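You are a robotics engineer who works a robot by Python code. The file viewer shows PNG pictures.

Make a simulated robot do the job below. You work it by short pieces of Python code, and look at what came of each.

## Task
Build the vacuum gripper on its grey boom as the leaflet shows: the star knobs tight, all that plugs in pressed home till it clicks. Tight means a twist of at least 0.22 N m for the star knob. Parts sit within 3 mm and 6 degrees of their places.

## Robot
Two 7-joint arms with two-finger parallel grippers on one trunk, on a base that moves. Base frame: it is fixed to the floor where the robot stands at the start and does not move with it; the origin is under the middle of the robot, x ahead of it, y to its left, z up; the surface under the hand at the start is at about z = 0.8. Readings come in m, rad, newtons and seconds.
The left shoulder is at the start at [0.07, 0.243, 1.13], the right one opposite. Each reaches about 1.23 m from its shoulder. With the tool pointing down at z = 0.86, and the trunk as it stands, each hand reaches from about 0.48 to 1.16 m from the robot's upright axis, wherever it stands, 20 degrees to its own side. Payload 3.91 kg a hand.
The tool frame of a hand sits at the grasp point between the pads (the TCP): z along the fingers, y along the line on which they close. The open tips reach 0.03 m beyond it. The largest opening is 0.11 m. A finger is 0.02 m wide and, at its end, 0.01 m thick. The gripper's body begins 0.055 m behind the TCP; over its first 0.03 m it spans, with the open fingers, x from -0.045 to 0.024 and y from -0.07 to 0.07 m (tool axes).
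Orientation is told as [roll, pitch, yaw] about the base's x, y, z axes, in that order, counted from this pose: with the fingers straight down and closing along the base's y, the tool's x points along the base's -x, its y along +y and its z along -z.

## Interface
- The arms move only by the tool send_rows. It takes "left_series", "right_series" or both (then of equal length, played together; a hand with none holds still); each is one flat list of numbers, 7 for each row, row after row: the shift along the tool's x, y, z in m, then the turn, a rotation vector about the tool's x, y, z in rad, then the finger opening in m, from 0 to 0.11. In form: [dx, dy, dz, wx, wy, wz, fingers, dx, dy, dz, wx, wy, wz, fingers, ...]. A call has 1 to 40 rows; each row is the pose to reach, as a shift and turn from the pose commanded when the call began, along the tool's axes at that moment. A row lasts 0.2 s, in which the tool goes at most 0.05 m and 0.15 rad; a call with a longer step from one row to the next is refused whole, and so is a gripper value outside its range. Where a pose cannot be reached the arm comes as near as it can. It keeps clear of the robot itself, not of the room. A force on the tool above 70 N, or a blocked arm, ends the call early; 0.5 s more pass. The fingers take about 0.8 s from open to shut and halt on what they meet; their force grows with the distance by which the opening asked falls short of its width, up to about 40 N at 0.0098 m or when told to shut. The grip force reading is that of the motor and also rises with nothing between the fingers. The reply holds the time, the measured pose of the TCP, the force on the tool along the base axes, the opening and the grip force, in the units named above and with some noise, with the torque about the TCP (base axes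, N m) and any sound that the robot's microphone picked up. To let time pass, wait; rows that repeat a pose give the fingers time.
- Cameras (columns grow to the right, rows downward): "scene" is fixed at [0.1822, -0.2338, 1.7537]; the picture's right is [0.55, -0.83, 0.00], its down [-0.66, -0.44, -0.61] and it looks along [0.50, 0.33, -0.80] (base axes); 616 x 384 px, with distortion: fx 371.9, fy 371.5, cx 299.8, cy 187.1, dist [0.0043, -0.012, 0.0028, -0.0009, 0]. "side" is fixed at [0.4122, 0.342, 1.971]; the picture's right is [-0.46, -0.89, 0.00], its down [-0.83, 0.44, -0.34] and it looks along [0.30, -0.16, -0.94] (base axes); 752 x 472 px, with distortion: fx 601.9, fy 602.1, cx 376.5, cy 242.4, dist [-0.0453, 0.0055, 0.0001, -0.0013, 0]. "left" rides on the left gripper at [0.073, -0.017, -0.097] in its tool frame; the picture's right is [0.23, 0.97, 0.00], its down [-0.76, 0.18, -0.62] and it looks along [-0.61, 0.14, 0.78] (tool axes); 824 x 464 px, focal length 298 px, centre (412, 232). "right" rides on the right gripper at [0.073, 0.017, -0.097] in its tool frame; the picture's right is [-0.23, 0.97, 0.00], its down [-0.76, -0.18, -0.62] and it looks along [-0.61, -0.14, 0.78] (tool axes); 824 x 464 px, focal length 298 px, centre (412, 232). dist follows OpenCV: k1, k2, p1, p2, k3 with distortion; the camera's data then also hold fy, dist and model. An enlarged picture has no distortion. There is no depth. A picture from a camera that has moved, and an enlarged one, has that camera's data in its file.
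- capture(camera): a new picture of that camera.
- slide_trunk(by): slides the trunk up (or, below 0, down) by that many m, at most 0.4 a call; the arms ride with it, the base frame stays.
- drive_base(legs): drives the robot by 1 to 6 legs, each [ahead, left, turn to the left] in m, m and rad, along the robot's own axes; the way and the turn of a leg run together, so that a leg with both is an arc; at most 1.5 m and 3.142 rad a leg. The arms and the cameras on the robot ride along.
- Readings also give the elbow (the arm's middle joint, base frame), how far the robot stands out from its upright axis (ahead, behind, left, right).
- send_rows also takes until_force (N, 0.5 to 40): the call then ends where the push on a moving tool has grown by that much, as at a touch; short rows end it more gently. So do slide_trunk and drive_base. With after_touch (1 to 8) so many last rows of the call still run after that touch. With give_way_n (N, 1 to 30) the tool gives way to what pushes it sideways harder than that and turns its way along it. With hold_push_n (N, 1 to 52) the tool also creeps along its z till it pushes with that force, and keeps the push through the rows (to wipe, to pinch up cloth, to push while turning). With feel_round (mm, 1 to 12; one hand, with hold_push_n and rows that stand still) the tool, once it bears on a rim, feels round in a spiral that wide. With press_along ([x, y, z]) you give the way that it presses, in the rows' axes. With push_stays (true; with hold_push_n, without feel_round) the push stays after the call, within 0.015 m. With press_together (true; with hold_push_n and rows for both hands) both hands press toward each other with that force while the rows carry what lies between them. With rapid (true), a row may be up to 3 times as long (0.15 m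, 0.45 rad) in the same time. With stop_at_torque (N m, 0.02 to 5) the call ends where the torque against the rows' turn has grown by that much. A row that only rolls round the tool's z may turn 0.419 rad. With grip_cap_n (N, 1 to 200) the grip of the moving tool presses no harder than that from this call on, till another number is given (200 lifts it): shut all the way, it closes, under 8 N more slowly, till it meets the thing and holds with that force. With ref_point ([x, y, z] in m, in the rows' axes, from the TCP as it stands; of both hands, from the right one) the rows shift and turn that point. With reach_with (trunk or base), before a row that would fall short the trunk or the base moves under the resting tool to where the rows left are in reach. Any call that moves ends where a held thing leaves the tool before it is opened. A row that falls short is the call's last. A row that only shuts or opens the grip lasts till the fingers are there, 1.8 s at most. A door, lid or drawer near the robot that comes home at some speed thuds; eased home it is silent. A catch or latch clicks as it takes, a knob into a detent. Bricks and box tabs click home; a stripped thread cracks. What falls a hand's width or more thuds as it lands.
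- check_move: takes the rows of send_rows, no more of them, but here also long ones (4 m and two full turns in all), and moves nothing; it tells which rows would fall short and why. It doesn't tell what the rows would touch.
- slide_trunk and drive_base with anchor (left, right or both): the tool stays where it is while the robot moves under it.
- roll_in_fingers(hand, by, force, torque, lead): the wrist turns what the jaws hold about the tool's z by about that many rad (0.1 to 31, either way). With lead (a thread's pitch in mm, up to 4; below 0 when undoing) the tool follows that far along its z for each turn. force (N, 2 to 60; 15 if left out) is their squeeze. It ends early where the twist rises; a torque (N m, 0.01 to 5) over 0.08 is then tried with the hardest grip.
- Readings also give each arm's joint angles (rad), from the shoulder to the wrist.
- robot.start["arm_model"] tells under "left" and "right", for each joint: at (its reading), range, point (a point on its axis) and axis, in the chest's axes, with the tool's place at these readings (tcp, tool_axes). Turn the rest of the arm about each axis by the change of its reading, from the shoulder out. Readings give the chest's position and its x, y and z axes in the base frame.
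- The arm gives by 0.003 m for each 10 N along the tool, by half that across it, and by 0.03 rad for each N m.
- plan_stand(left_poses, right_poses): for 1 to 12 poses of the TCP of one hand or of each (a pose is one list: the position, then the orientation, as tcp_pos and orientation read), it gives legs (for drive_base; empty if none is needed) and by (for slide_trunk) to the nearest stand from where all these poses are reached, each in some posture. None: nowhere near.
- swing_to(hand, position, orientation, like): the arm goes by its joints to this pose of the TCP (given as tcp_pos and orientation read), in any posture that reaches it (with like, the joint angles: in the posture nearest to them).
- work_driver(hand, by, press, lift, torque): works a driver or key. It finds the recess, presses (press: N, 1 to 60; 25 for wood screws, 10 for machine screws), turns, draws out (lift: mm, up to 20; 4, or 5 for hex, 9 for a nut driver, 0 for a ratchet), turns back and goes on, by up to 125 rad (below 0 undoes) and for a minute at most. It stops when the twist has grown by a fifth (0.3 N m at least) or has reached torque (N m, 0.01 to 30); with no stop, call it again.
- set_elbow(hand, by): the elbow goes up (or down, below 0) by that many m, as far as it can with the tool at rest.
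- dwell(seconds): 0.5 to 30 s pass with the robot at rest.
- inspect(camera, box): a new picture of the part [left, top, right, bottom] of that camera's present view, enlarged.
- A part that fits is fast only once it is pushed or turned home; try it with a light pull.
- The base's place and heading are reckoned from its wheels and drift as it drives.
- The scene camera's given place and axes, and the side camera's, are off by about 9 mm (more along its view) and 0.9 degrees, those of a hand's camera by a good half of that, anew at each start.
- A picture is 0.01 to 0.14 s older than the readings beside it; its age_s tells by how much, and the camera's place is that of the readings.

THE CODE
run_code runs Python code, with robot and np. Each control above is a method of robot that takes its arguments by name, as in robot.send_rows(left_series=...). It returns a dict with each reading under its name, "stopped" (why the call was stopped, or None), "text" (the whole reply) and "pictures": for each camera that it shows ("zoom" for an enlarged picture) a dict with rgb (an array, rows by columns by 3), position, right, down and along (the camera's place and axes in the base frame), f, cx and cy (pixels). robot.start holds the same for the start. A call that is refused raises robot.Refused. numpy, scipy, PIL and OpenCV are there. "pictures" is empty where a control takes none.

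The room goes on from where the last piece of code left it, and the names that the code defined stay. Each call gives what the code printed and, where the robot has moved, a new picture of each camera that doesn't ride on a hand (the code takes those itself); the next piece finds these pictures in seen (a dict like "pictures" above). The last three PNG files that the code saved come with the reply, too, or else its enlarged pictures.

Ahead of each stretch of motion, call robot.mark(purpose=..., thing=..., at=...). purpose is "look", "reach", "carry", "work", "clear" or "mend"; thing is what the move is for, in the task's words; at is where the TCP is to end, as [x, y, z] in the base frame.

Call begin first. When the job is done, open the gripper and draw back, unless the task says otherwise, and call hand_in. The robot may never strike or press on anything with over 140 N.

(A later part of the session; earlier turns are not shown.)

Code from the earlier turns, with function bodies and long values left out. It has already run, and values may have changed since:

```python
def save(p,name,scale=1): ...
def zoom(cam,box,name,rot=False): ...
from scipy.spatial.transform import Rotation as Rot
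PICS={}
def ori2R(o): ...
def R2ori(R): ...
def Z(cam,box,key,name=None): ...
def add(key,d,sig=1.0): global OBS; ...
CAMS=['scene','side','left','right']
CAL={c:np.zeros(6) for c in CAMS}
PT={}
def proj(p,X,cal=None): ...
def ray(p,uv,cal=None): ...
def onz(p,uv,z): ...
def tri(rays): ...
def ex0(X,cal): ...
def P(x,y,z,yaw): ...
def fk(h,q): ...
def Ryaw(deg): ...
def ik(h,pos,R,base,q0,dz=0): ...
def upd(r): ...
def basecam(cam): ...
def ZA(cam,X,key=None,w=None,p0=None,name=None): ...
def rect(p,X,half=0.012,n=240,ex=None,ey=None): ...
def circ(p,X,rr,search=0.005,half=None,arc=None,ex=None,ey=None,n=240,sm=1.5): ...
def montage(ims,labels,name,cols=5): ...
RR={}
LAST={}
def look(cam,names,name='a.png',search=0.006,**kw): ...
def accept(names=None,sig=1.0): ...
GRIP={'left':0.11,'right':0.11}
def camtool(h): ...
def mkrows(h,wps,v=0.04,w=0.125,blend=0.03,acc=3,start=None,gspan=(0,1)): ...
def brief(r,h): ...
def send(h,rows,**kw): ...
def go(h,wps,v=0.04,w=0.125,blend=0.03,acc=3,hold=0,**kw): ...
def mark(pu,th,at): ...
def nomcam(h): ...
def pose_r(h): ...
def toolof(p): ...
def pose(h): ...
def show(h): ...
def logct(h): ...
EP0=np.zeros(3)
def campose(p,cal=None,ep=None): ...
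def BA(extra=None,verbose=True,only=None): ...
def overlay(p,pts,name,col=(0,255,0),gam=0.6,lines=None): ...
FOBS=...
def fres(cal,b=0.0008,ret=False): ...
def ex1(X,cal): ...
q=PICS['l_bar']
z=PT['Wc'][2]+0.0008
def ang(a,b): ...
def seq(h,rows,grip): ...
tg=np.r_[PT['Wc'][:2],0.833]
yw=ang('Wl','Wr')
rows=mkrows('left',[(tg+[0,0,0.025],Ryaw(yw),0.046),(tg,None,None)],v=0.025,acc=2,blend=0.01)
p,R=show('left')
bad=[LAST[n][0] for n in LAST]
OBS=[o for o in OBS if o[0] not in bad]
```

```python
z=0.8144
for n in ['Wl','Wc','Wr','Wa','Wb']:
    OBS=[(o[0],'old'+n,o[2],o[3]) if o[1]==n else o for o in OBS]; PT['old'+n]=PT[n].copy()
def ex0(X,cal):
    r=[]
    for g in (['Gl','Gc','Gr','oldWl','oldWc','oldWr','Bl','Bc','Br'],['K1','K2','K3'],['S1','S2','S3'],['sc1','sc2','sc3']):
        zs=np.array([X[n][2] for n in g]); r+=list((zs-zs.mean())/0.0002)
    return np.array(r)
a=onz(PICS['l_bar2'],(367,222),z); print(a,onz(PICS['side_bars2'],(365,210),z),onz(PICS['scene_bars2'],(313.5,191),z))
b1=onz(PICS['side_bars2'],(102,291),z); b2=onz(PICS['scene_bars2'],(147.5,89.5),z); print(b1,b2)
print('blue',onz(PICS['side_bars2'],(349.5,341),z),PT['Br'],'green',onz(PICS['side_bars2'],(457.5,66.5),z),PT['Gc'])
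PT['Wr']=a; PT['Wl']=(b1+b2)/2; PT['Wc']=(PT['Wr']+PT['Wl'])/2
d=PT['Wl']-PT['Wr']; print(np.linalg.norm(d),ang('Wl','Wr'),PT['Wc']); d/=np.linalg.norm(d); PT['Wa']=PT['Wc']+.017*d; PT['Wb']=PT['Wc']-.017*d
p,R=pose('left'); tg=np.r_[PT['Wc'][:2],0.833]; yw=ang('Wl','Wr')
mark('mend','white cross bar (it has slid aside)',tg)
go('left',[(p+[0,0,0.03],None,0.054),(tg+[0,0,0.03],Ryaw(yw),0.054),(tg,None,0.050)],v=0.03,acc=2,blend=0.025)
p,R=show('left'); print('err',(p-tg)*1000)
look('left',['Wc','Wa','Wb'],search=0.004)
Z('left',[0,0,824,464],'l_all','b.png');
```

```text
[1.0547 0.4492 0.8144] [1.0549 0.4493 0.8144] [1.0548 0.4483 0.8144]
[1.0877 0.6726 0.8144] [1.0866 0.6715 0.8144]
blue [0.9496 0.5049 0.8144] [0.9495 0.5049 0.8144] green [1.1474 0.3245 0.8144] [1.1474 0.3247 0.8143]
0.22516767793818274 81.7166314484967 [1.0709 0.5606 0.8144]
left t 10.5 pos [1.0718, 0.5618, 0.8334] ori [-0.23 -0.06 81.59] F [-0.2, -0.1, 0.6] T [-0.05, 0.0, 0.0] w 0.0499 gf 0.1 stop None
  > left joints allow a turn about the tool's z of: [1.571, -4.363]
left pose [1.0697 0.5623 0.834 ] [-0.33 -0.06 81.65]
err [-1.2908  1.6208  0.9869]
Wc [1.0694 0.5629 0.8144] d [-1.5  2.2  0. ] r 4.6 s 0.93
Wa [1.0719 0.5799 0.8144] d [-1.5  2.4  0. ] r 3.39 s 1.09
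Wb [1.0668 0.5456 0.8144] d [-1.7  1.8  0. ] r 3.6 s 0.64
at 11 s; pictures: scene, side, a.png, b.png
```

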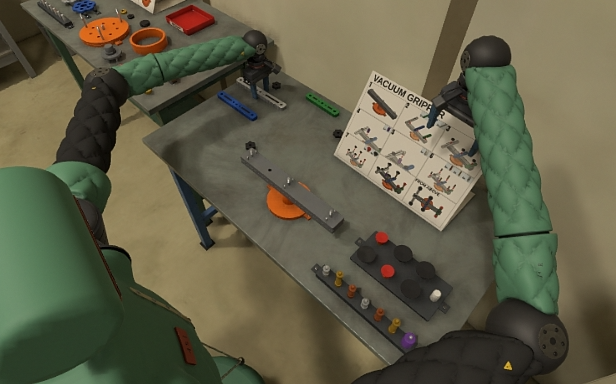

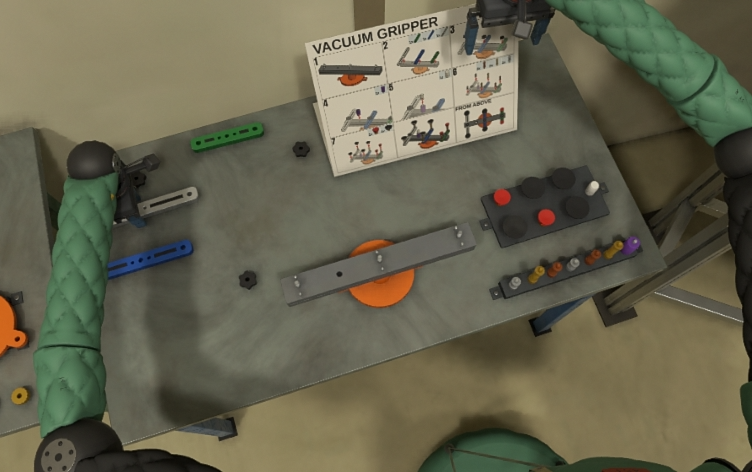

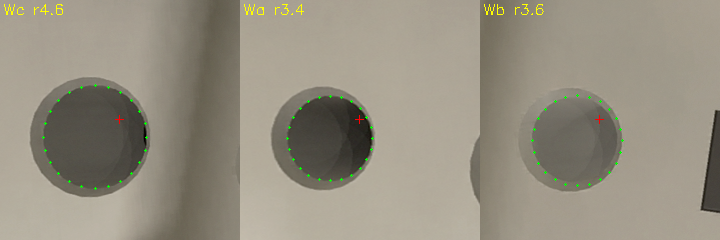

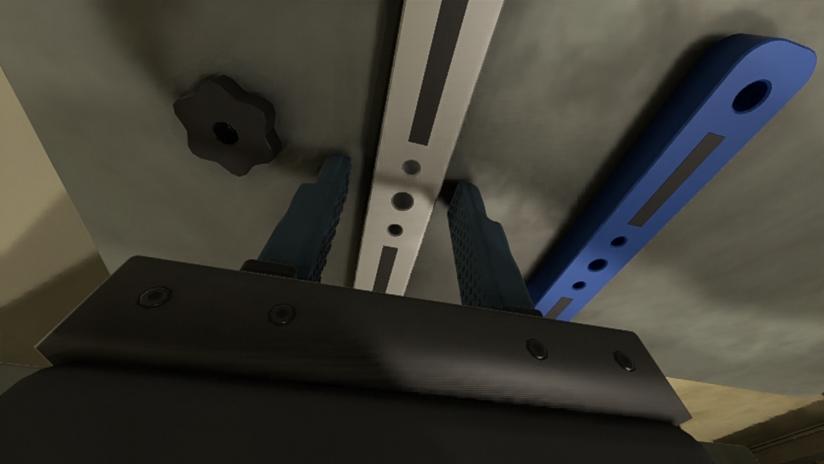

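```python
RR['K1']=RR['K2']=RR['K3']=(0.0040,0.0046)
look('left',['K3','Br','Bc','Bl'],search=0.004,name='a.png'); accept([n for n in LAST if n!='Bl'],sig=2.5)
BA(ex1,only=['Bc','Gc','S1','S2','S3','H','K1','K2','K3'])
mark('reach','white cross bar',pose('left')[0])
send('left',[[0,0,0,0,0,0,0.0]])
def inhand(h,names,guess,search=0.003,name='b.png',rr=None,**kw):
    p0=basecam(h); p,R=toolof(p0); out={}; ims=[];ls=[]
    for n,g in zip(names,guess):
        X=p+R@np.array(g); q=ZA(h,X,p0=p0); C,r,s,vis=circ(q,X,rr or RR[n],search,ex=R[:,1],ey=-R[:,0],**kw)
        out[n]=R.T@(C-p); ims.append(vis); ls.append('%s r%.1f'%(n,r*1000)); print(n,'tool mm',np.round(out[n]*1000,2),'r',round(r*1000,2),'s',round(s,2))
    montage(ims,ls,name); return out
p,R=show('left'); zb=p[2]-PT['Bc'][2]; print('zb',zb)
IH=inhand('left',['Wc','Wa','Wb'],[(0,0,zb),(-.017,0,zb),(.017,0,zb)])
```

```text
K3 [1.1414 0.5381 0.8141] d [-1.2  2.   0. ] r 4.4 s 1.03
Br [0.9464 0.5064 0.8144] d [-3.2  1.5  0. ] r 5.31 s 1.24
Bc [0.9607 0.5943 0.8144] d [-3.1  2.6  0. ] r 4.55 s 1.23
Bl [0.9769 0.6792 0.8143] d [-1.2  0.8  0. ] r 4.9 s 0.22
cost 58.1 299 ep0 [ 0.6336 -3.3446  0.7152]
scene [ -1.9  -2.6  15.2  -1.  -11.8  -7.4] [2.6 2.6 2.6 2.1 2.  2.1]
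side [-3.2  9.1 -3.6  0.9  2.2 -3.6] [2.9 3.2 1.9 2.7 2.4 1.8]
left [ 3.4 -0.2  0.9 -6.9  9.  -8.1] [0.2 0.2 0.5 0.9 0.8 1.5]
right [-3.1 -2.6 -0.6 -2.   8.8 -5.5] [0.3 0.5 0.5 2.6 1.3 1.5]
Bc [0.9629 0.5913 0.816 ] [0.4 0.4 0.6]
Gc [1.1486 0.3255 0.8158] [0.6 0.5 0.7]
H [0.7311 0.2523 0.8833] [0.4 0.4 1.8]
K1 [0.8263 0.4147 0.8154] [0.4 0.4 0.9]
K2 [1.0461 0.1943 0.8154] [0.7 0.4 0.9]
K3 [1.1409 0.5377 0.8154] [0.5 0.5 0.9]
S1 [0.7442 0.3314 0.9124] [0.4 0.3 1.1]
S2 [0.7178 0.1733 0.9124] [0.4 0.5 1.1]
S3 [0.6913 0.0152 0.9124] [0.6 0.9 1.1]
big left_27 Br [4.3 7.4]
big left_36 Br [ -3.6 -14.8]
big left_37 Bc [-1.4 -7.9]
left t 11.5 pos [1.0712, 0.5609, 0.8343] ori [-0.11  0.06 81.59] F [-0.4, -0.7, 0.1] T [0.04, 0.03, 0.02] w 0.0295 gf 40.1 stop None
  > left joints allow a turn about the tool's z of: [1.571, -4.363]
left pose [1.0721 0.5623 0.8332] [-0.21 -0.03 81.62]
zb 0.01712466394958534
Wc tool mm [ 1.21 -0.46 17.12] r 4.5 s 0.73
Wa tool mm [-15.61  -0.38  17.12] r 3.32 s 1.0
Wb tool mm [18.24 -0.6  17.12] r 3.53 s 0.59
at 12 s; pictures: scene, side, a.png, b.png
```

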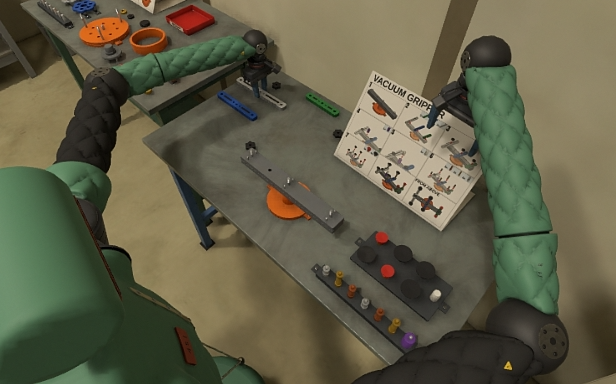

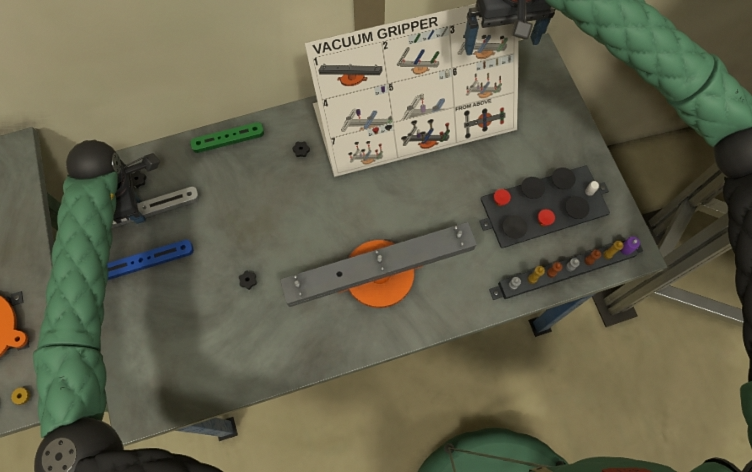

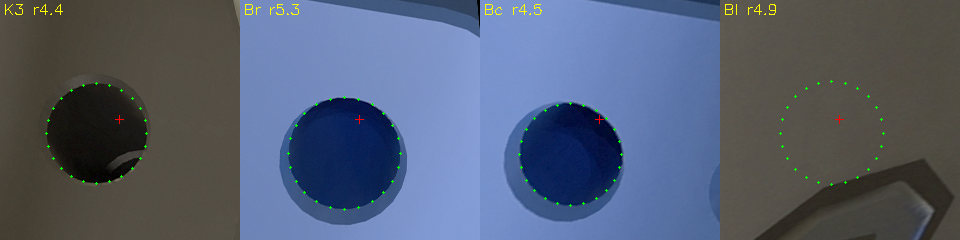

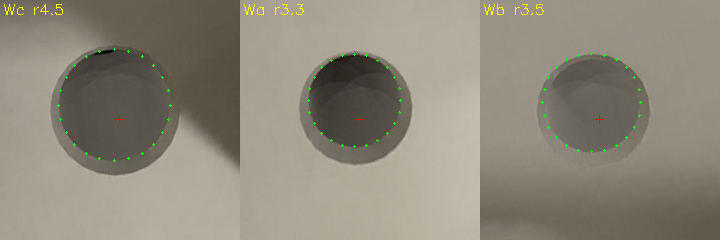

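```python
def stkey(p): return (p['cam'],)+tuple(np.round(p['position'],4))
STN={}   # station correction: translation, rotation (base axes, about the TCP)
STP={}   # prior mean for station from the independent reading
def note_station(h):
    p0=basecam(h); k=stkey(p0)
    if k not in STP:
        p,R=toolof(p0); pr,Rr_=pose_r(h)
        STP[k]=0.5*np.r_[pr-p,Rot.from_matrix(Rr_@R.T).as_rotvec()]; STN[k]=STP[k].copy()
    return p0
_toolof=toolof
def toolof(p):
    t,R=_toolof(p); s=STN.get(stkey(p))
    return (t,R) if s is None else (t+s[:3],Rot.from_rotvec(s[3:]).as_matrix()@R)
def campose(p,cal=None):
    cal=CAL[p['cam']] if cal is None else cal
    if '_R' not in p:
        Rc=np.stack([p['right'],p['down'],p['along']],1).astype(float); u,_,vt=np.linalg.svd(Rc); p['_R']=u@vt
    Rc=p['_R']; c=np.array(p['position'])+Rc@cal[:3]; Rc=Rc@Rot.from_rotvec(cal[3:]).as_matrix()
    s=STN.get(stkey(p))
    if s is not None:
        t=_toolof(p)[0]; Q=Rot.from_rotvec(s[3:]).as_matrix(); c=t+s[:3]+Q@(c-t); Rc=Q@Rc
    if p.get('ep0') or p['cam'] in('scene','side'):
        Rz=Rot.from_euler('z',EP0[2]).as_matrix(); c=Rz@c+[EP0[0],EP0[1],0]; Rc=Rz@Rc
    return c,Rc
def note_station(h):
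    p0=basecam(h); k=stkey(p0)
    if k not in STP:
        p,R=_toolof(p0); pr,Rr_=pose_r(h)
        STP[k]=0.5*np.r_[pr-p,Rot.from_matrix(Rr_@R.T).as_rotvec()]; STN[k]=STP[k].copy()
    return p0
def pose(h): return toolof(note_station(h))
SIG_P,SIG_R=0.0007,0.0013
from scipy.sparse import lil_matrix
def BA(extra=None,only=(),quiet=False):
    names=sorted({o[1] for o in OBS}); names=[n for n in names if len({(PICS[o[0]]['cam'],tuple(np.round(PICS[o[0]]['position'],2))) for o in OBS if o[1]==n})>=2 or n in FORCE]
    obs=[o for o in OBS if o[1] in names]
    X0=np.array([PT[n] if n in PT else tri([ray(PICS[o[0]],o[2]) for o in obs if o[1]==n]) for n in names])
    idx={n:i for i,n in enumerate(names)}; P_=[PICS[o[0]] for o in obs]
    cams=np.array([CAMS.index(p['cam']) for p in P_]); ii=np.array([idx[o[1]] for o in obs])
    for p in P_: campose(p)
    sts=sorted({stkey(p) for p in P_ if p['cam'] in('left','right')}); ns=len(sts)
    si=np.array([sts.index(stkey(p)) if p['cam'] in('left','right') else ns for p in P_])
    tc=np.array([_toolof(p)[0] if p['cam'] in('left','right') else np.zeros(3) for p in P_])
    Rs=np.array([p['_R'] for p in P_]); cs=np.array([p['position'] for p in P_]); e0=np.array([bool(p.get('ep0')) or p['cam'] in('scene','side') for p in P_])
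    fs=np.array([[p[k] for k in('f','cx','cy')] for p in P_]); uv=np.array([o[2] for o in obs]); sg=np.array([o[3] for o in obs])
    sp=np.array([STP.get(k,np.zeros(6)) for k in sts]); ss=np.array([(0.71 if k in STP else 1)*np.r_[[SIG_P]*3,[SIG_R]*3] for k in sts]); o1=27+6*ns
    def rep(x):
        cal=x[:24].reshape(4,6); ep=x[24:27]; S=np.r_[x[27:o1].reshape(-1,6),np.zeros((1,6))]; X=x[o1:].reshape(-1,3)[ii].copy()
        X[e0]=(X[e0]-[ep[0],ep[1],0])@Rot.from_euler('z',ep[2]).as_matrix()
        X=np.einsum('ni,nij->nj',X-tc-S[si,:3],Rot.from_rotvec(S[:,3:]).as_matrix()[si])+tc
        q=np.einsum('ni,nij->nj',X-cs,Rs)-cal[cams,:3]; q=np.einsum('ni,nij->nj',q,Rot.from_rotvec(cal[:,3:]).as_matrix()[cams])
        return fs[:,:1]*q[:,:2]/q[:,2:]+fs[:,1:]-uv
    def f(x):
        res=[(rep(x)/sg[:,None]).ravel(),x[24:27]/np.array([.003,.003,.005]),((x[27:o1].reshape(-1,6)-sp)/ss).ravel()]; X=x[o1:].reshape(-1,3)
        for i,c in enumerate(CAMS): res.append(x[6*i:6*i+6]/((1 if i<2 else .55)*np.array([.005,.005,.008,.009,.009,.009])))
        if extra: res.append(extra({n:X[i] for n,i in idx.items()},{c:x[6*i:6*i+6] for i,c in enumerate(CAMS)}))
        return np.concatenate(res)
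    x=np.concatenate([np.concatenate([CAL[c] for c in CAMS]),EP0,np.array([STN.get(k,np.zeros(6)) for k in sts]).ravel(),X0.ravel()])
    for it in range(6):
        r=f(x); J=np.empty((len(r),len(x)))
        for j in range(len(x)):
            x2=x.copy(); x2[j]+=1e-6; J[:,j]=(f(x2)-r)/1e-6
        for k in range(4):
            dx=np.zeros(len(x)) if k==0 else dx
            w=1/np.sqrt(1+((r+J@dx)/2.5)**2); Hh=(J*w[:,None]).T@J; dx=-np.linalg.solve(Hh,(J*w[:,None]).T@r)
        x=x+dx
        if np.abs(dx).max()<3e-5: break
    for i,c in enumerate(CAMS): CAL[c]=x[6*i:6*i+6]
    EP0[:]=x[24:27]
    for i,k in enumerate(sts): STN[k]=x[27+6*i:33+6*i]
    sd=np.sqrt(np.diag(np.linalg.inv(Hh)))
    for n,i in idx.items(): PT[n]=x[o1+3*i:o1+3+3*i]
    if not quiet:
        print('cost',round((f(x)**2).sum(),1),'dof',len(r)-len(x),'ep0',EP0*1000,'stn rms',np.sqrt((((x[27:o1].reshape(-1,6)-sp)/ss)**2).mean(0)).round(2))
        for i,c in enumerate(CAMS):
            if i>1: print(c,np.round(CAL[c]*1000,1),np.round(sd[6*i:6*i+6]*1000,1))
    for n in only:
        if n in idx: print(n,np.round(PT[n],4),np.round(sd[o1+3*idx[n]:o1+3+3*idx[n]]*1000,1))
    for o,e in zip(obs,rep(x)):
        if np.linalg.norm(e)>3*o[3]: print('big',o[0],o[1],np.round(e,1))
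FORCE=set()
BA(ex1,only=['Bc','Gc','S1','S2','S3','H','K1','K2','K3'])
p,R=show('left')
IH=inhand('left',['Wc','Wa'],[(0,0,p[2]-PT['Bc'][2]),(-.017,0,p[2]-PT['Bc'][2])])
def UV():
    u=PT['S1']-PT['S3']; u[2]=0; u/=np.linalg.norm(u); return u,np.array([u[1],-u[0],0]),np.degrees(np.arctan2(u[1],u[0]))-90
U,V,YB=UV(); print(YB)
tg=PT['S1']+0.03*U+[0,0,0.07]
mark('carry','white cross bar',np.r_[PT['S1'][:2],0.917])
go('left',[(p+[0,0,0.06],None,0),(p+(tg-p)*[.25,.25,0]+[0,0,0.15],Ryaw(60),0),(tg,Ryaw(YB),0)],blend=0.05)
show('left'); Z('left',[0,0,824,464],'l_all','a.png');
```

```text
cost 42.1 dof 158 ep0 [ 0.2575 -0.8089  0.3323] stn rms [0.78 0.55 0.74 0.49 0.17 0.21]
left [ 3.6  0.4  1.1 -3.   8.1 -3.8] [0.3 0.3 0.5 1.6 1.6 1.8]
right [-2.5 -1.9 -0.4  3.2  4.7 -4.4] [0.4 0.5 0.5 3.  2.3 1.9]
Bc [0.9632 0.5922 0.815 ] [0.6 0.7 0.9]
Gc [1.1465 0.3254 0.8149] [0.9 0.7 0.9]
S1 [0.7433 0.3325 0.912 ] [0.6 0.6 1.3]
S2 [0.7163 0.1746 0.912 ] [0.7 0.8 1.3]
S3 [0.6892 0.0168 0.912 ] [0.9 1.1 1.2]
H [0.7298 0.2536 0.8831] [0.7 0.7 1.9]
K1 [0.8255 0.4159 0.8147] [0.6 0.6 1.1]
K2 [1.0436 0.1949 0.8148] [0.9 0.6 1. ]
K3 [1.1415 0.5368 0.8147] [0.9 0.8 1.1]
left pose [1.0716 0.5616 0.8337] [-0.16  0.01 81.6 ]
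Wc tool mm [ 0.16 -0.15 18.72] r 4.56 s 0.73
Wa tool mm [-16.83  -0.15  18.72] r 3.35 s 1.02
-9.734624451051644
left t 15.3 pos [0.7471, 0.3627, 0.9805] ori [ 0.17  0.   -9.74] F [0.0, -0.2, -2.8] T [0.02, 0.02, -0.01] w 0.0295 gf 40.3 stop None
  > left joints allow a turn about the tool's z of: [0.698, -5.061]
left pose [0.7471 0.3623 0.9802] [ 0.14  0.01 -9.74]
at 15 s; pictures: scene, side, b.png, a.png
```

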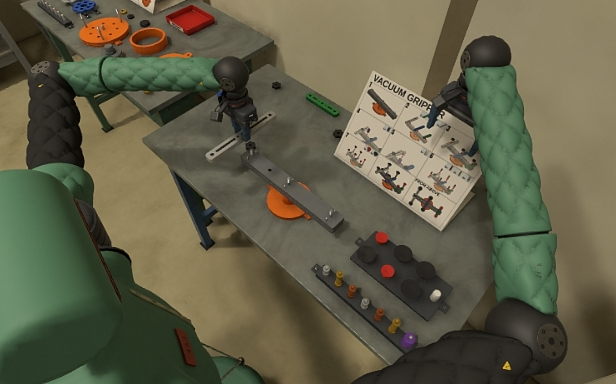

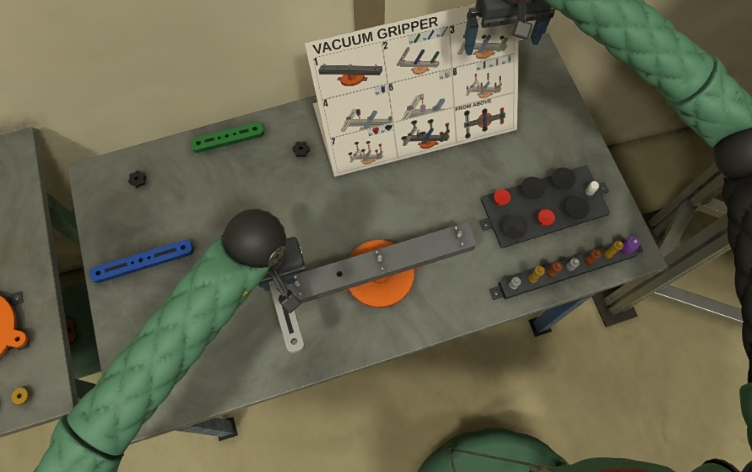

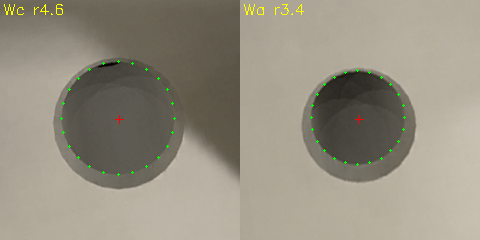

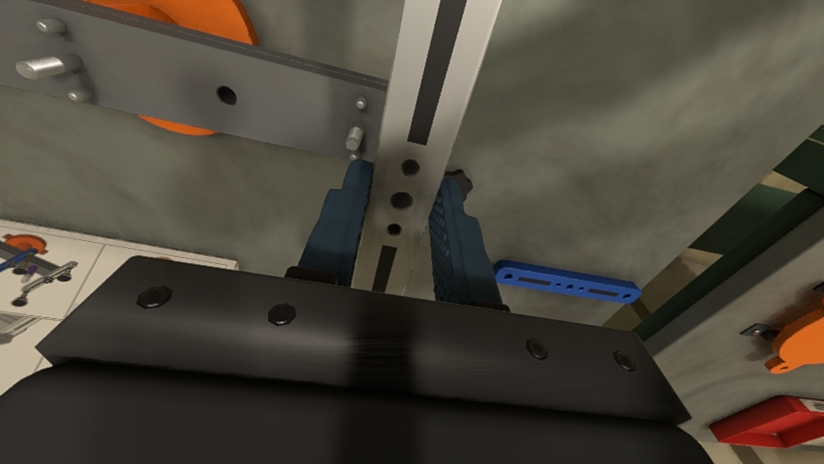

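```python
look('left',['S1','S2','H','Bc','Br','Bl'],search=0.004,name='a.png')
IH=inhand('left',['Wc','Wa','Wb'],[(0,0,0.0187),(-.017,0,0.0187),(.017,0,0.0187)],name='b.png')
Z('left',[320,80,460,240],'l_s1','c.png');
```

```text
S1 [0.743  0.3325 0.912 ] d [-0.3  0.   0. ] r 2.98 s 0.61
S2 [0.7155 0.174  0.912 ] d [-0.8 -0.5  0. ] r 2.99 s 0.59
H [0.729  0.2538 0.8831] d [-0.8  0.2  0. ] r 5.23 s 1.15
Bc [0.9624 0.5917 0.815 ] d [-0.8 -0.5  0. ] r 4.41 s 1.03
Br [0.948  0.5052 0.815 ] d [-0.9 -0.3  0. ] r 5.13 s 1.14
Bl [0.9769 0.6784 0.815 ] d [-0.7 -0.7  0. ] r 5.06 s 1.0
Wc tool mm [ 0.14 -0.15 18.7 ] r 4.55 s 0.82
Wa tool mm [-16.84  -0.16  18.7 ] r 3.35 s 1.05
Wb tool mm [17.13 -0.16 18.7 ] r 3.36 s 0.76
at 15 s; pictures: a.png, b.png, c.png
```

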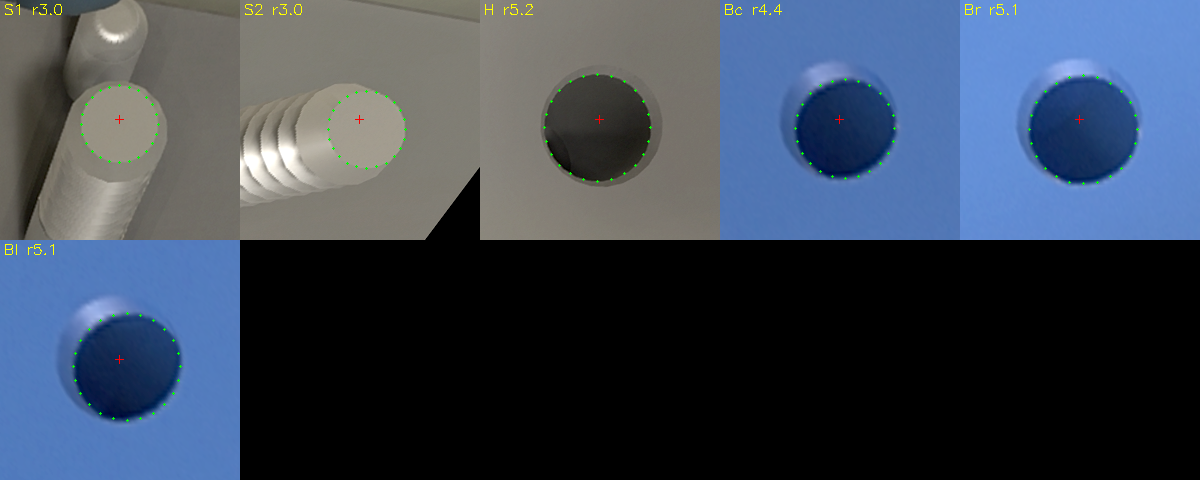

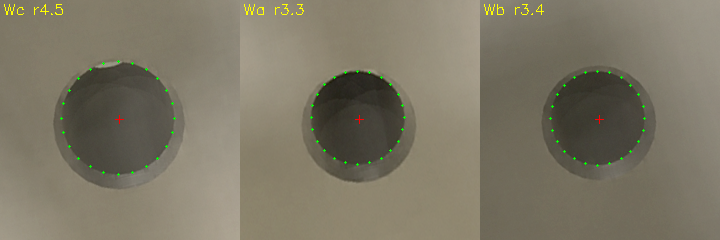

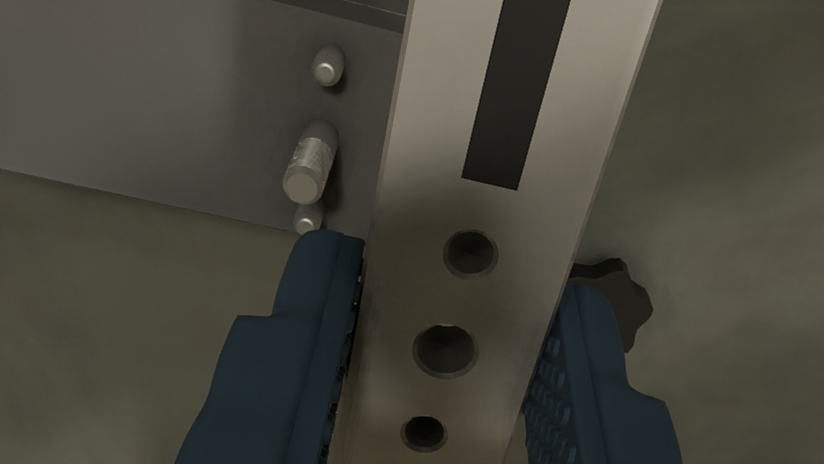

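```python
accept(sig=1.5)
def exb(X):
    r=list((X['S1']+X['S3']-2*X['S2'])/0.0002)+list(((X['S1']+X['S2'])/2-X['H'])[:2]/0.0003)
    return np.array(r)
def ex1(X,cal): return np.r_[ex0(X,cal),fres(cal),exb(X)]
BA(ex1,only=['Bc','Gc','S1','S2','S3','H','K1'])
print(np.linalg.norm(PT['S1']-PT['S3']))
U,V,YB=UV(); print(YB)
IH=inhand('left',['Wc','Wa','Wb'],[(0,0,0.0187),(-.017,0,0.0187),(.017,0,0.0187)],name='b.png')
Rt=Ryaw(YB); off=IH['Wc']*[1,1,0]
tg=np.r_[PT['S1'][:2],PT['S1'][2]+0.034+0.005]-Rt@off
go('left',[(tg+[0,0,0.015],Rt,0),(tg,None,0)],v=0.02,acc=2,blend=0.015)
p,R=show('left'); print('err',(p-tg)*1000)
look('left',['S2','H'],search=0.003,name='a.png')
def rel(h,n,ref):
    p,R=pose(h); ds=np.array([LAST[k][2]-PT[k] for k in ref]); X=PT[n]+ds.mean(0); return R.T@(X-p)
print('stud in tool',rel('left','S1',['H'])*1000)
```

```text
cost 45.9 dof 175 ep0 [-0.1601 -0.5714  0.0037] stn rms [0.79 0.52 0.71 0.4  0.26 0.32]
left [ 3.5  0.3  1.1 -3.1  8.4 -3.9] [0.3 0.3 0.5 1.6 1.4 1.6]
right [-2.5 -1.8 -0.4  3.4  4.4 -4.3] [0.4 0.5 0.5 2.9 2.2 1.9]
Bc [0.963  0.5923 0.8148] [0.5 0.6 0.8]
Gc [1.1463 0.3253 0.8147] [0.9 0.7 0.8]
S1 [0.7429 0.3325 0.9126] [0.5 0.4 0.9]
S2 [0.7158 0.1748 0.9126] [0.6 0.6 0.9]
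S3 [0.6887 0.0172 0.9126] [0.8 1.  0.9]
H [0.7294 0.2537 0.8828] [0.5 0.5 1. ]
K1 [0.8252 0.416  0.8146] [0.5 0.5 1. ]
0.3199774114848588
-9.765235097868924
Wc tool mm [ 0.14 -0.15 18.7 ] r 4.55 s 0.81
Wa tool mm [-16.84  -0.16  18.7 ] r 3.34 s 1.05
Wb tool mm [17.12 -0.17 18.7 ] r 3.36 s 0.76
left t 16.5 pos [0.7449, 0.3328, 0.9521] ori [ 0.17  0.   -9.74] F [-0.1, 0.7, -3.6] T [0.03, -0.01, 0.03] w 0.0295 gf 40.3 stop None
  > left joints allow a turn about the tool's z of: [0.873, -5.061]
left pose [0.7447 0.3332 0.9517] [ 0.17 -0.09 -9.69]
err [1.6088 0.5659 0.1251]
S2 [0.7172 0.1743 0.9126] d [ 1.5 -0.6  0. ] r 2.98 s 0.59
H [0.731  0.2536 0.8828] d [ 1.6 -0.   0. ] r 5.28 s 1.13
stud in tool [ 0.0575 -0.8528 39.1227]
at 17 s; pictures: scene, side, b.png, a.png
```

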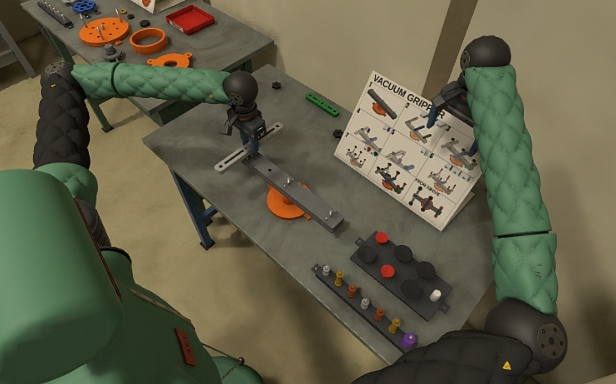

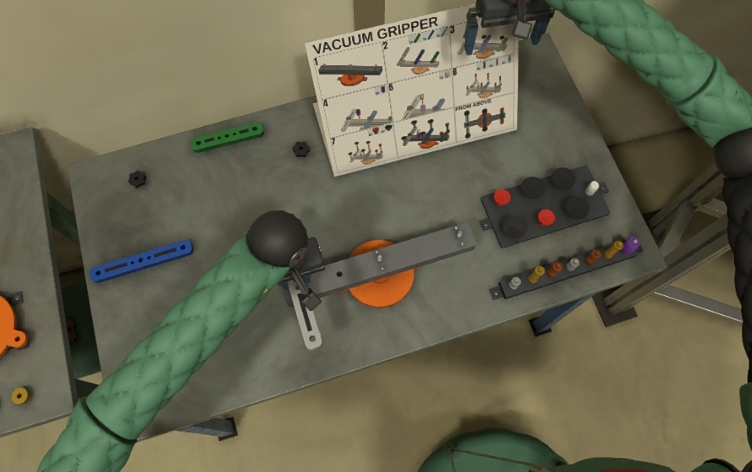

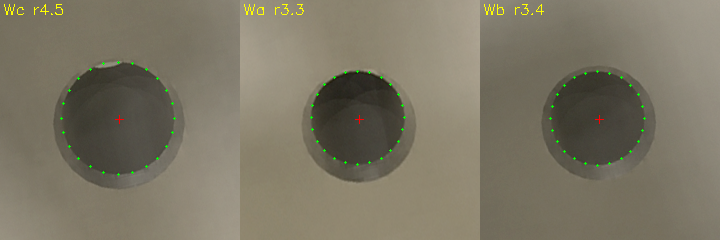

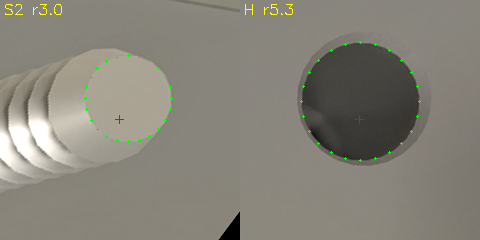

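```python
accept(sig=1.5); BA(ex1,quiet=True)
p,R=show('left'); s=R.T@(PT['S1']-p); print('stud in tool',s*1000)
d=s-IH['Wc']; 
def down(h,dxy,dist,step=0.004,first=0.002,grip=None,**kw):
    p,R=pose(h); zd=R.T@np.array([0,0,-1.]); g=GRIP[h] if grip is None else grip
    zs=np.r_[np.arange(first,dist,step),dist]
    return send(h,[[dxy[0]+zd[0]*z,dxy[1]+zd[1]*z,z,0,0,0,g] for z in zs],**kw)
zd=R.T@np.array([0,0,-1.]); dxy=(d-zd*(s[2]-0.034))[:2]; print(dxy*1000)
down('left',dxy,0.037,until_force=8)
show('left'); Z('left',[320,80,480,260],'l_s1b','a.png');
```

```text
left pose [0.744  0.333  0.9513] [ 0.17 -0.08 -9.69]
stud in tool [ 0.6793 -0.6152 38.1052]
[ 0.5341 -0.452 ]
left t 18.8 pos [0.7433, 0.3315, 0.9267] ori [ 0.17  0.   -9.74] F [1.2, 1.5, -1.9] T [0.02, -0.01, -0.04] w 0.0295 gf 40.0 stop stopped in row 9 (left hand): the force on the tool changed by as much as was asked; the commanded pose now lies on the row's line, as far along as the tool got
  > left joints allow a turn about the tool's z of: [0.873, -5.061]
  > stopped in row 9 (left hand): the force on the tool changed by as much as was asked; the commanded pose now lies on the row's line, as far along as the tool got
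left pose [0.7429 0.3319 0.9266] [ 0.18 -0.07 -9.66]
at 19 s; pictures: scene, side, a.png
```

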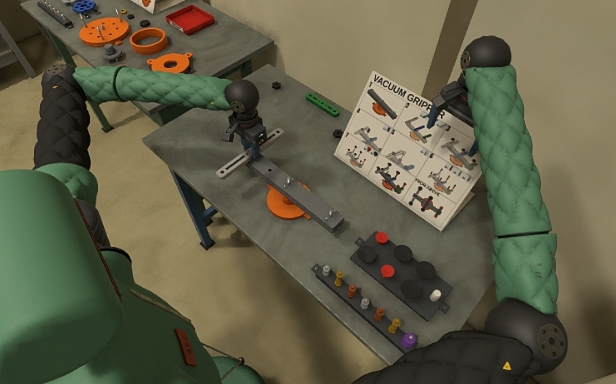

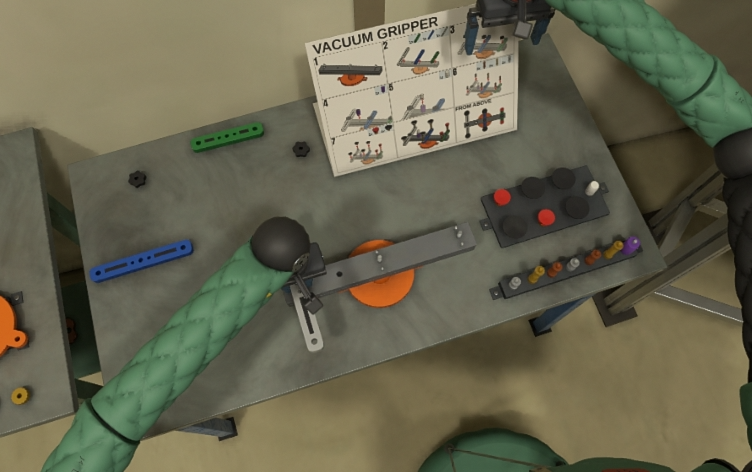

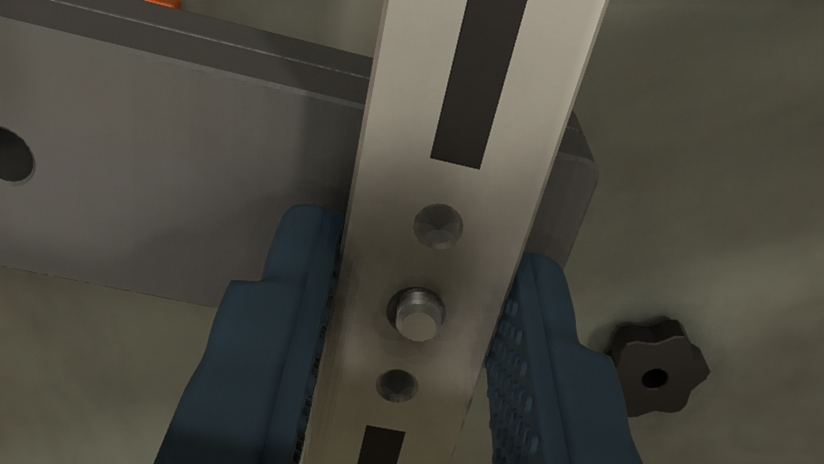

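```python
IH2=inhand('left',['S1','Wa','Wb'],[(0,0,0.0142),(-.017,0,0.0187),(.017,0,0.0187)],name='b.png',search=0.002)
p,R=pose('left'); ZA('left',p+R@[0,0,0.018],name='a.png')
look('left',['H','S2','K1'],search=0.003,name='c.png')
```

```text
S1 tool mm [-0.32  0.49 14.2 ] r 3.0 s 0.59
Wa tool mm [-16.85  -0.19  18.7 ] r 3.36 s 0.59
Wb tool mm [17.36 -0.07 18.7 ] r 3.59 s 0.45
H [0.7292 0.254  0.8836] d [-0.6  0.   0. ] r 5.23 s 1.1
S2 out
K1 [0.8251 0.4157 0.8151] d [-0.4 -0.3  0. ] r 4.29 s 1.08
at 19 s; pictures: b.png, a.png, c.png
```

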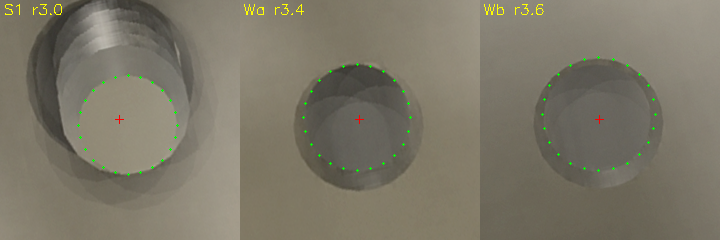

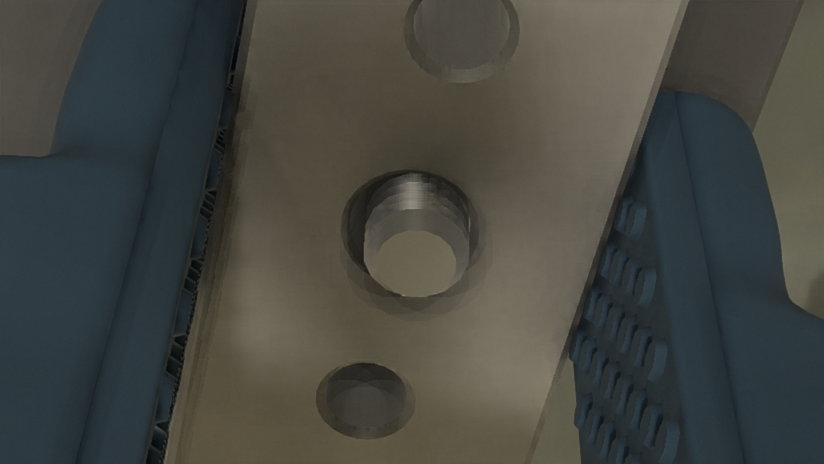

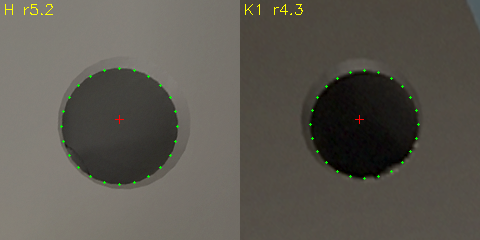

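```python
accept(['H','K1'],sig=1.5); add(ZA('left',PT['S1'])['key'],{})
p,R=pose('left')
mark('carry','white cross bar',np.r_[PT['S1'][:2],0.917])
down('left',[-0.0004,0.00065],0.0125,step=0.002,first=0.0,until_force=10)
show('left'); Z('left',[320,80,480,260],'l_s1b','a.png');
```

```text
left t 21.0 pos [0.7434, 0.3326, 0.9192] ori [ 0.11  0.11 -9.74] F [-0.6, 1.4, -0.7] T [-0.04, 0.06, 0.02] w 0.0295 gf 40.0 stop stopped in row 8 (left hand): the force on the tool changed by as much as was asked; the commanded pose now lies on the row's line, as far along as the tool got
  > left joints allow a turn about the tool's z of: [0.873, -5.061]
  > stopped in row 8 (left hand): the force on the tool changed by as much as was asked; the commanded pose now lies on the row's line, as far along as the tool got
left pose [0.7436 0.3323 0.919 ] [ 0.15  0.11 -9.73]
at 21 s; pictures: scene, side, a.png
```

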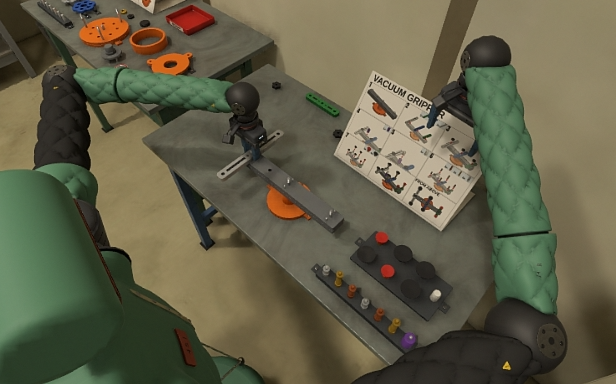

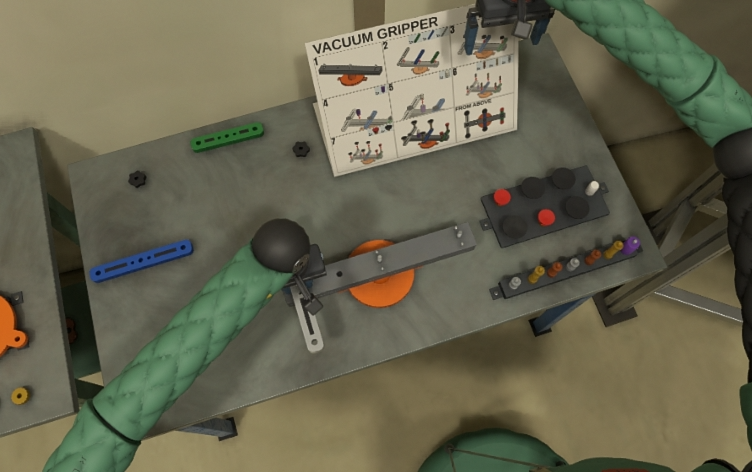

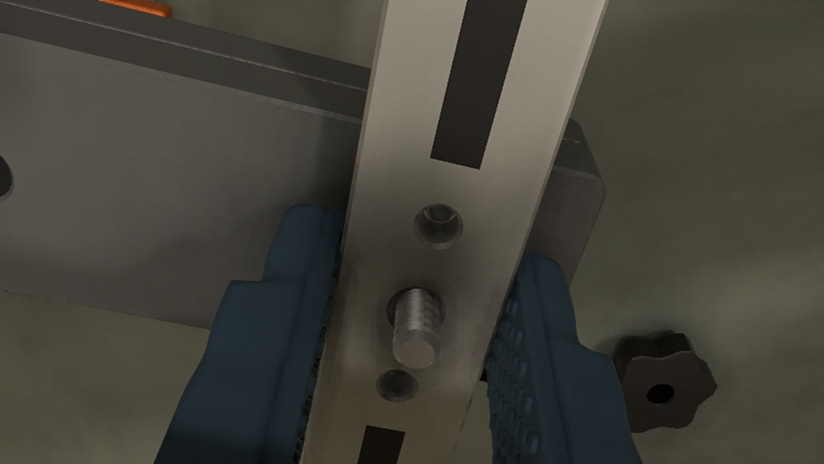

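```python
ZA('scene',PT['S1']-[0,0,0.02],name='a.png')
IH2=inhand('left',['S1'],[(0,0,0.0064)],name='b.png',search=0.002)
look('left',['H','K1'],search=0.003,name='c.png'); accept(sig=1.5); BA(ex1,only=['S1','H','Bc'])
show('left')
```

```text
S1 tool mm [-0.43  0.25  6.4 ] r 3.01 s 0.61
H [0.7296 0.2537 0.8836] d [-0.2 -0.3  0. ] r 5.26 s 1.11
K1 [0.8259 0.4163 0.8151] d [0.4 0.2 0. ] r 4.3 s 1.07
cost 54.4 dof 187 ep0 [ 0.232  -0.2519 -0.1207] stn rms [0.92 0.53 0.73 0.35 0.24 0.28]
left [ 3.5  0.4  1.1 -3.   8.2 -4. ] [0.3 0.3 0.5 1.5 1.3 1.5]
right [-2.5 -1.8 -0.4  3.6  4.6 -4.3] [0.4 0.5 0.5 2.9 2.2 1.9]
S1 [0.7431 0.3326 0.9131] [0.4 0.3 0.7]
H [0.7296 0.2538 0.8834] [0.4 0.4 0.8]
Bc [0.9632 0.5921 0.8152] [0.5 0.5 0.7]
left pose [0.7437 0.3324 0.9186] [ 0.14  0.12 -9.72]
at 21 s; pictures: a.png, b.png, c.png
```

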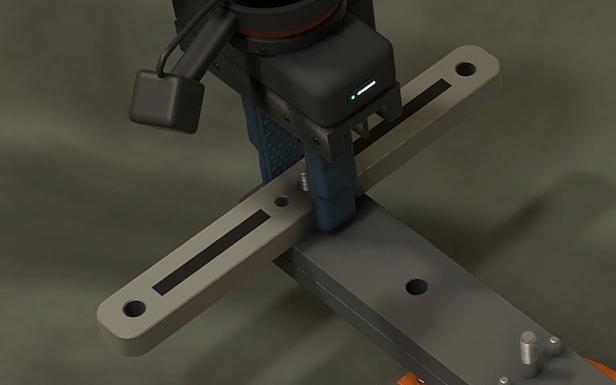

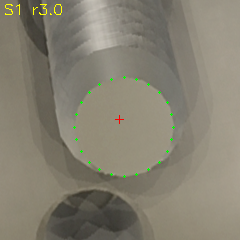

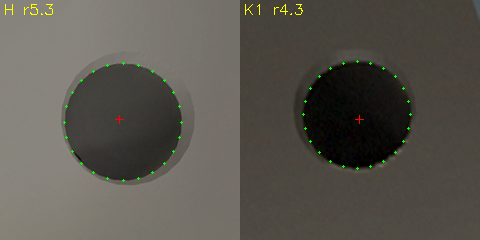

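```python
def release(h,g,th,lift=0.03):
    p,R=pose(h); mark('clear',th,p+[0,0,lift]); return send(h,[[0,0,0,0,0,0,g]])
release('left',0.05,'white cross bar')
p,R=pose('left'); tg=np.r_[PT['Bc'][:2],0.875]; yw=ang('Bl','Br')
mark('reach','blue cross bar',np.r_[PT['Bc'][:2],0.833])
go('left',[(p+[0,0,0.07],None,0.05),(tg+[0,0,0.06],Ryaw(yw),0.05),(tg,None,0.05)],blend=0.04)
show('left')
for n in 'BG':
    d=PT[n+'l']-PT[n+'r']; d/=np.linalg.norm(d); PT[n+'a']=PT[n+'c']+0.017*d; PT[n+'b']=PT[n+'c']-0.017*d
look('left',['Bc','Ba','Bb','Bl','Br','K3'],search=0.004,name='a.png')
Z('left',[0,0,824,464],'l_all','b.png');
```

```text
left t 21.7 pos [0.7449, 0.3321, 0.9179] ori [ 0.06  0.11 -9.74] F [-0.1, -1.0, 0.3] T [-0.01, 0.0, 0.01] w 0.0504 gf 0.0 stop None
  > left joints allow a turn about the tool's z of: [0.873, -5.061]
left t 25.4 pos [0.9633, 0.593, 0.8754] ori [-0.17 -0.06 80.56] F [0.9, 0.2, 0.6] T [0.02, 0.01, 0.02] w 0.0504 gf 0.1 stop None
  > left joints allow a turn about the tool's z of: [1.745, -4.189]
left pose [0.9627 0.5934 0.8749] [-0.18 -0.04 80.56]
Bc [0.9635 0.5922 0.8152] d [0.4 0.1 0. ] r 4.51 s 1.07
Ba [0.9663 0.6089 0.8152] d [ 0.4 -0.   0. ] r 3.33 s 0.98
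Bb [0.9608 0.5755 0.8152] d [0.4 0.1 0. ] r 3.33 s 0.97
Bl [0.9778 0.6788 0.8151] d [ 0.2 -0.2  0. ] r 5.19 s 1.2
Br out
K3 out
at 25 s; pictures: scene, side, a.png, b.png
```

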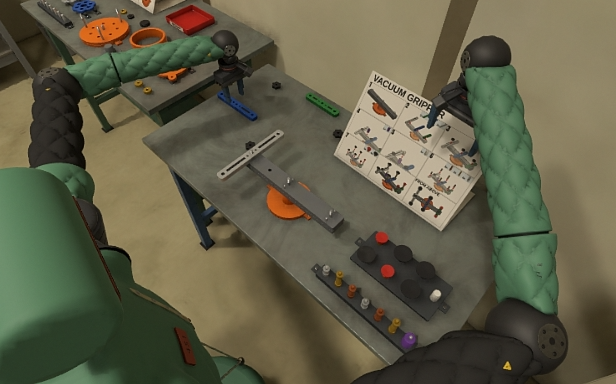

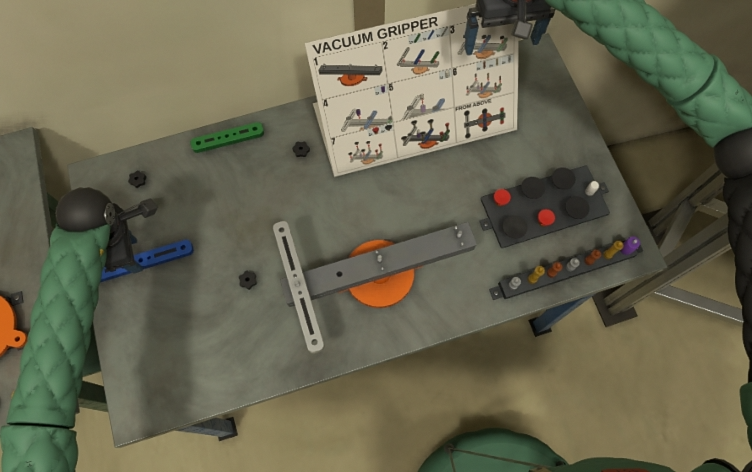

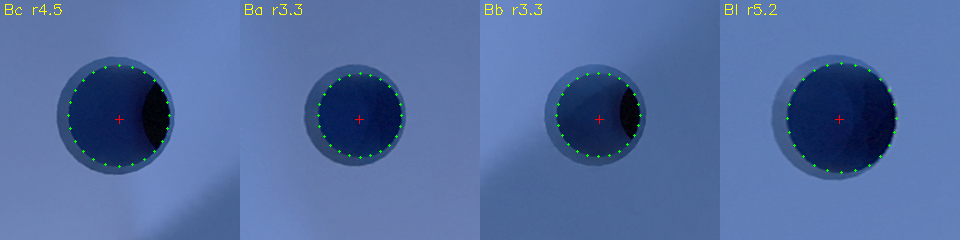

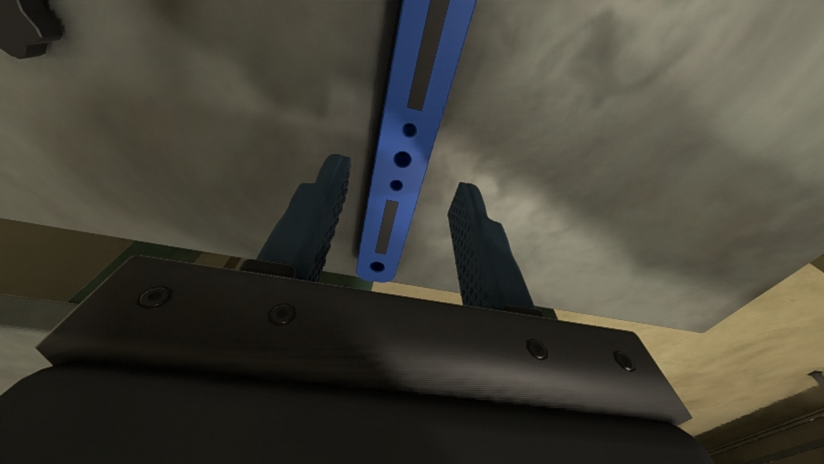

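```python
accept(['Bc','Bl'],sig=1.5); BA(ex1,quiet=True)
def pick_bar(n,th):
    tg=np.r_[PT[n+'c'][:2],0.8335]; yw=ang(n+'l',n+'r')
    mark('reach',th,tg)
    go('left',[(tg,Ryaw(yw),0.046)],v=0.025,acc=2)
    p,R=show('left'); look('left',[n+'c',n+'a'],search=0.003,name='a.png')
    e=LAST[n+'c'][2]-PT[n+'c']; e2=LAST[n+'a'][2]-LAST[n+'c'][2]
    if np.linalg.norm(e)>0.0028 or abs(np.linalg.norm(e2)-0.017)>0.0005: print('CHECK'); return None
    accept([n+'c'],sig=2); BA(ex1,quiet=True); p,R=pose('left'); zb=p[2]-PT[n+'c'][2]
    send('left',[[0,0,0,0,0,0,0.0]]); p,R=pose('left'); zb=0.65*zb+0.35*(p[2]-PT[n+'c'][2]); print('zb',zb); return zb
zb=pick_bar('B','blue cross bar')
if zb:
    p,R=pose('left'); U,V,YB=UV(); tg=PT['S2']+[0,0,zb+0.0153+0.008]
    mark('carry','blue cross bar',np.r_[PT['S2'][:2],0.918])
    go('left',[(p+[0,0,0.06],None,0),(p+(tg-p)*[.25,.25,0]+[0,0,0.16],Ryaw(60),0),(tg+[0,0,0.035],Ryaw(YB),0),(tg,None,0)],blend=0.05,hold=1)
    p,R=show('left')
    IH=inhand('left',['Bc','Ba','Bb'],[(0,0,zb),(-.017,0,zb),(.017,0,zb)],name='b.png')
    look('left',['H','S1','S3'],search=0.003,name='a.png')
    Z('left',[0,0,824,464],'l_all','c.png');
```

```text
left t 26.5 pos [0.963, 0.5914, 0.8335] ori [-0.11  0.06 80.44] F [0.1, 0.4, -0.3] T [-0.02, 0.0, 0.02] w 0.0464 gf 0.0 stop None
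  > left joints allow a turn about the tool's z of: [1.745, -4.189]
left pose [0.963  0.5913 0.8335] [-0.08  0.03 80.47]
Bc [0.9633 0.5918 0.8151] d [-0.1 -0.4  0. ] r 4.51 s 1.01
Ba [0.966  0.6083 0.8152] d [ 0.1 -0.6  0. ] r 3.32 s 1.05
left t 27.4 pos [0.9632, 0.5912, 0.833] ori [-0.11  0.06 80.44] F [-1.5, -1.2, 1.6] T [-0.13, 0.0, -0.04] w 0.0296 gf 39.9 stop None
  > left joints allow a turn about the tool's z of: [1.745, -4.189]
zb 0.01844394485732593
left t 31.4 pos [0.7188, 0.1743, 0.9557] ori [-0.06  0.   -9.4 ] F [-0.2, 0.3, -2.3] T [-0.01, 0.0, 0.02] w 0.0296 gf 39.8 stop None
  > left joints allow a turn about the tool's z of: [1.047, -4.712]
left pose [0.7183 0.1734 0.9555] [ 0.    0.08 -9.41]
Bc tool mm [-0.9  -0.17 18.44] r 4.55 s 0.69
Ba tool mm [-17.86  -0.18  18.44] r 3.34 s 1.05
Bb tool mm [16.05 -0.18 18.44] r 3.34 s 0.95
H [0.7306 0.2525 0.8834] d [ 1.  -1.3  0. ] r 5.24 s 1.19
S1 [0.7441 0.3315 0.9131] d [ 1.  -1.1  0. ] r 2.97 s 0.63
S3 [0.6897 0.0157 0.9131] d [ 0.9 -1.9  0. ] r 2.99 s 0.77
at 31 s; pictures: scene, side, b.png, a.png, c.png
```

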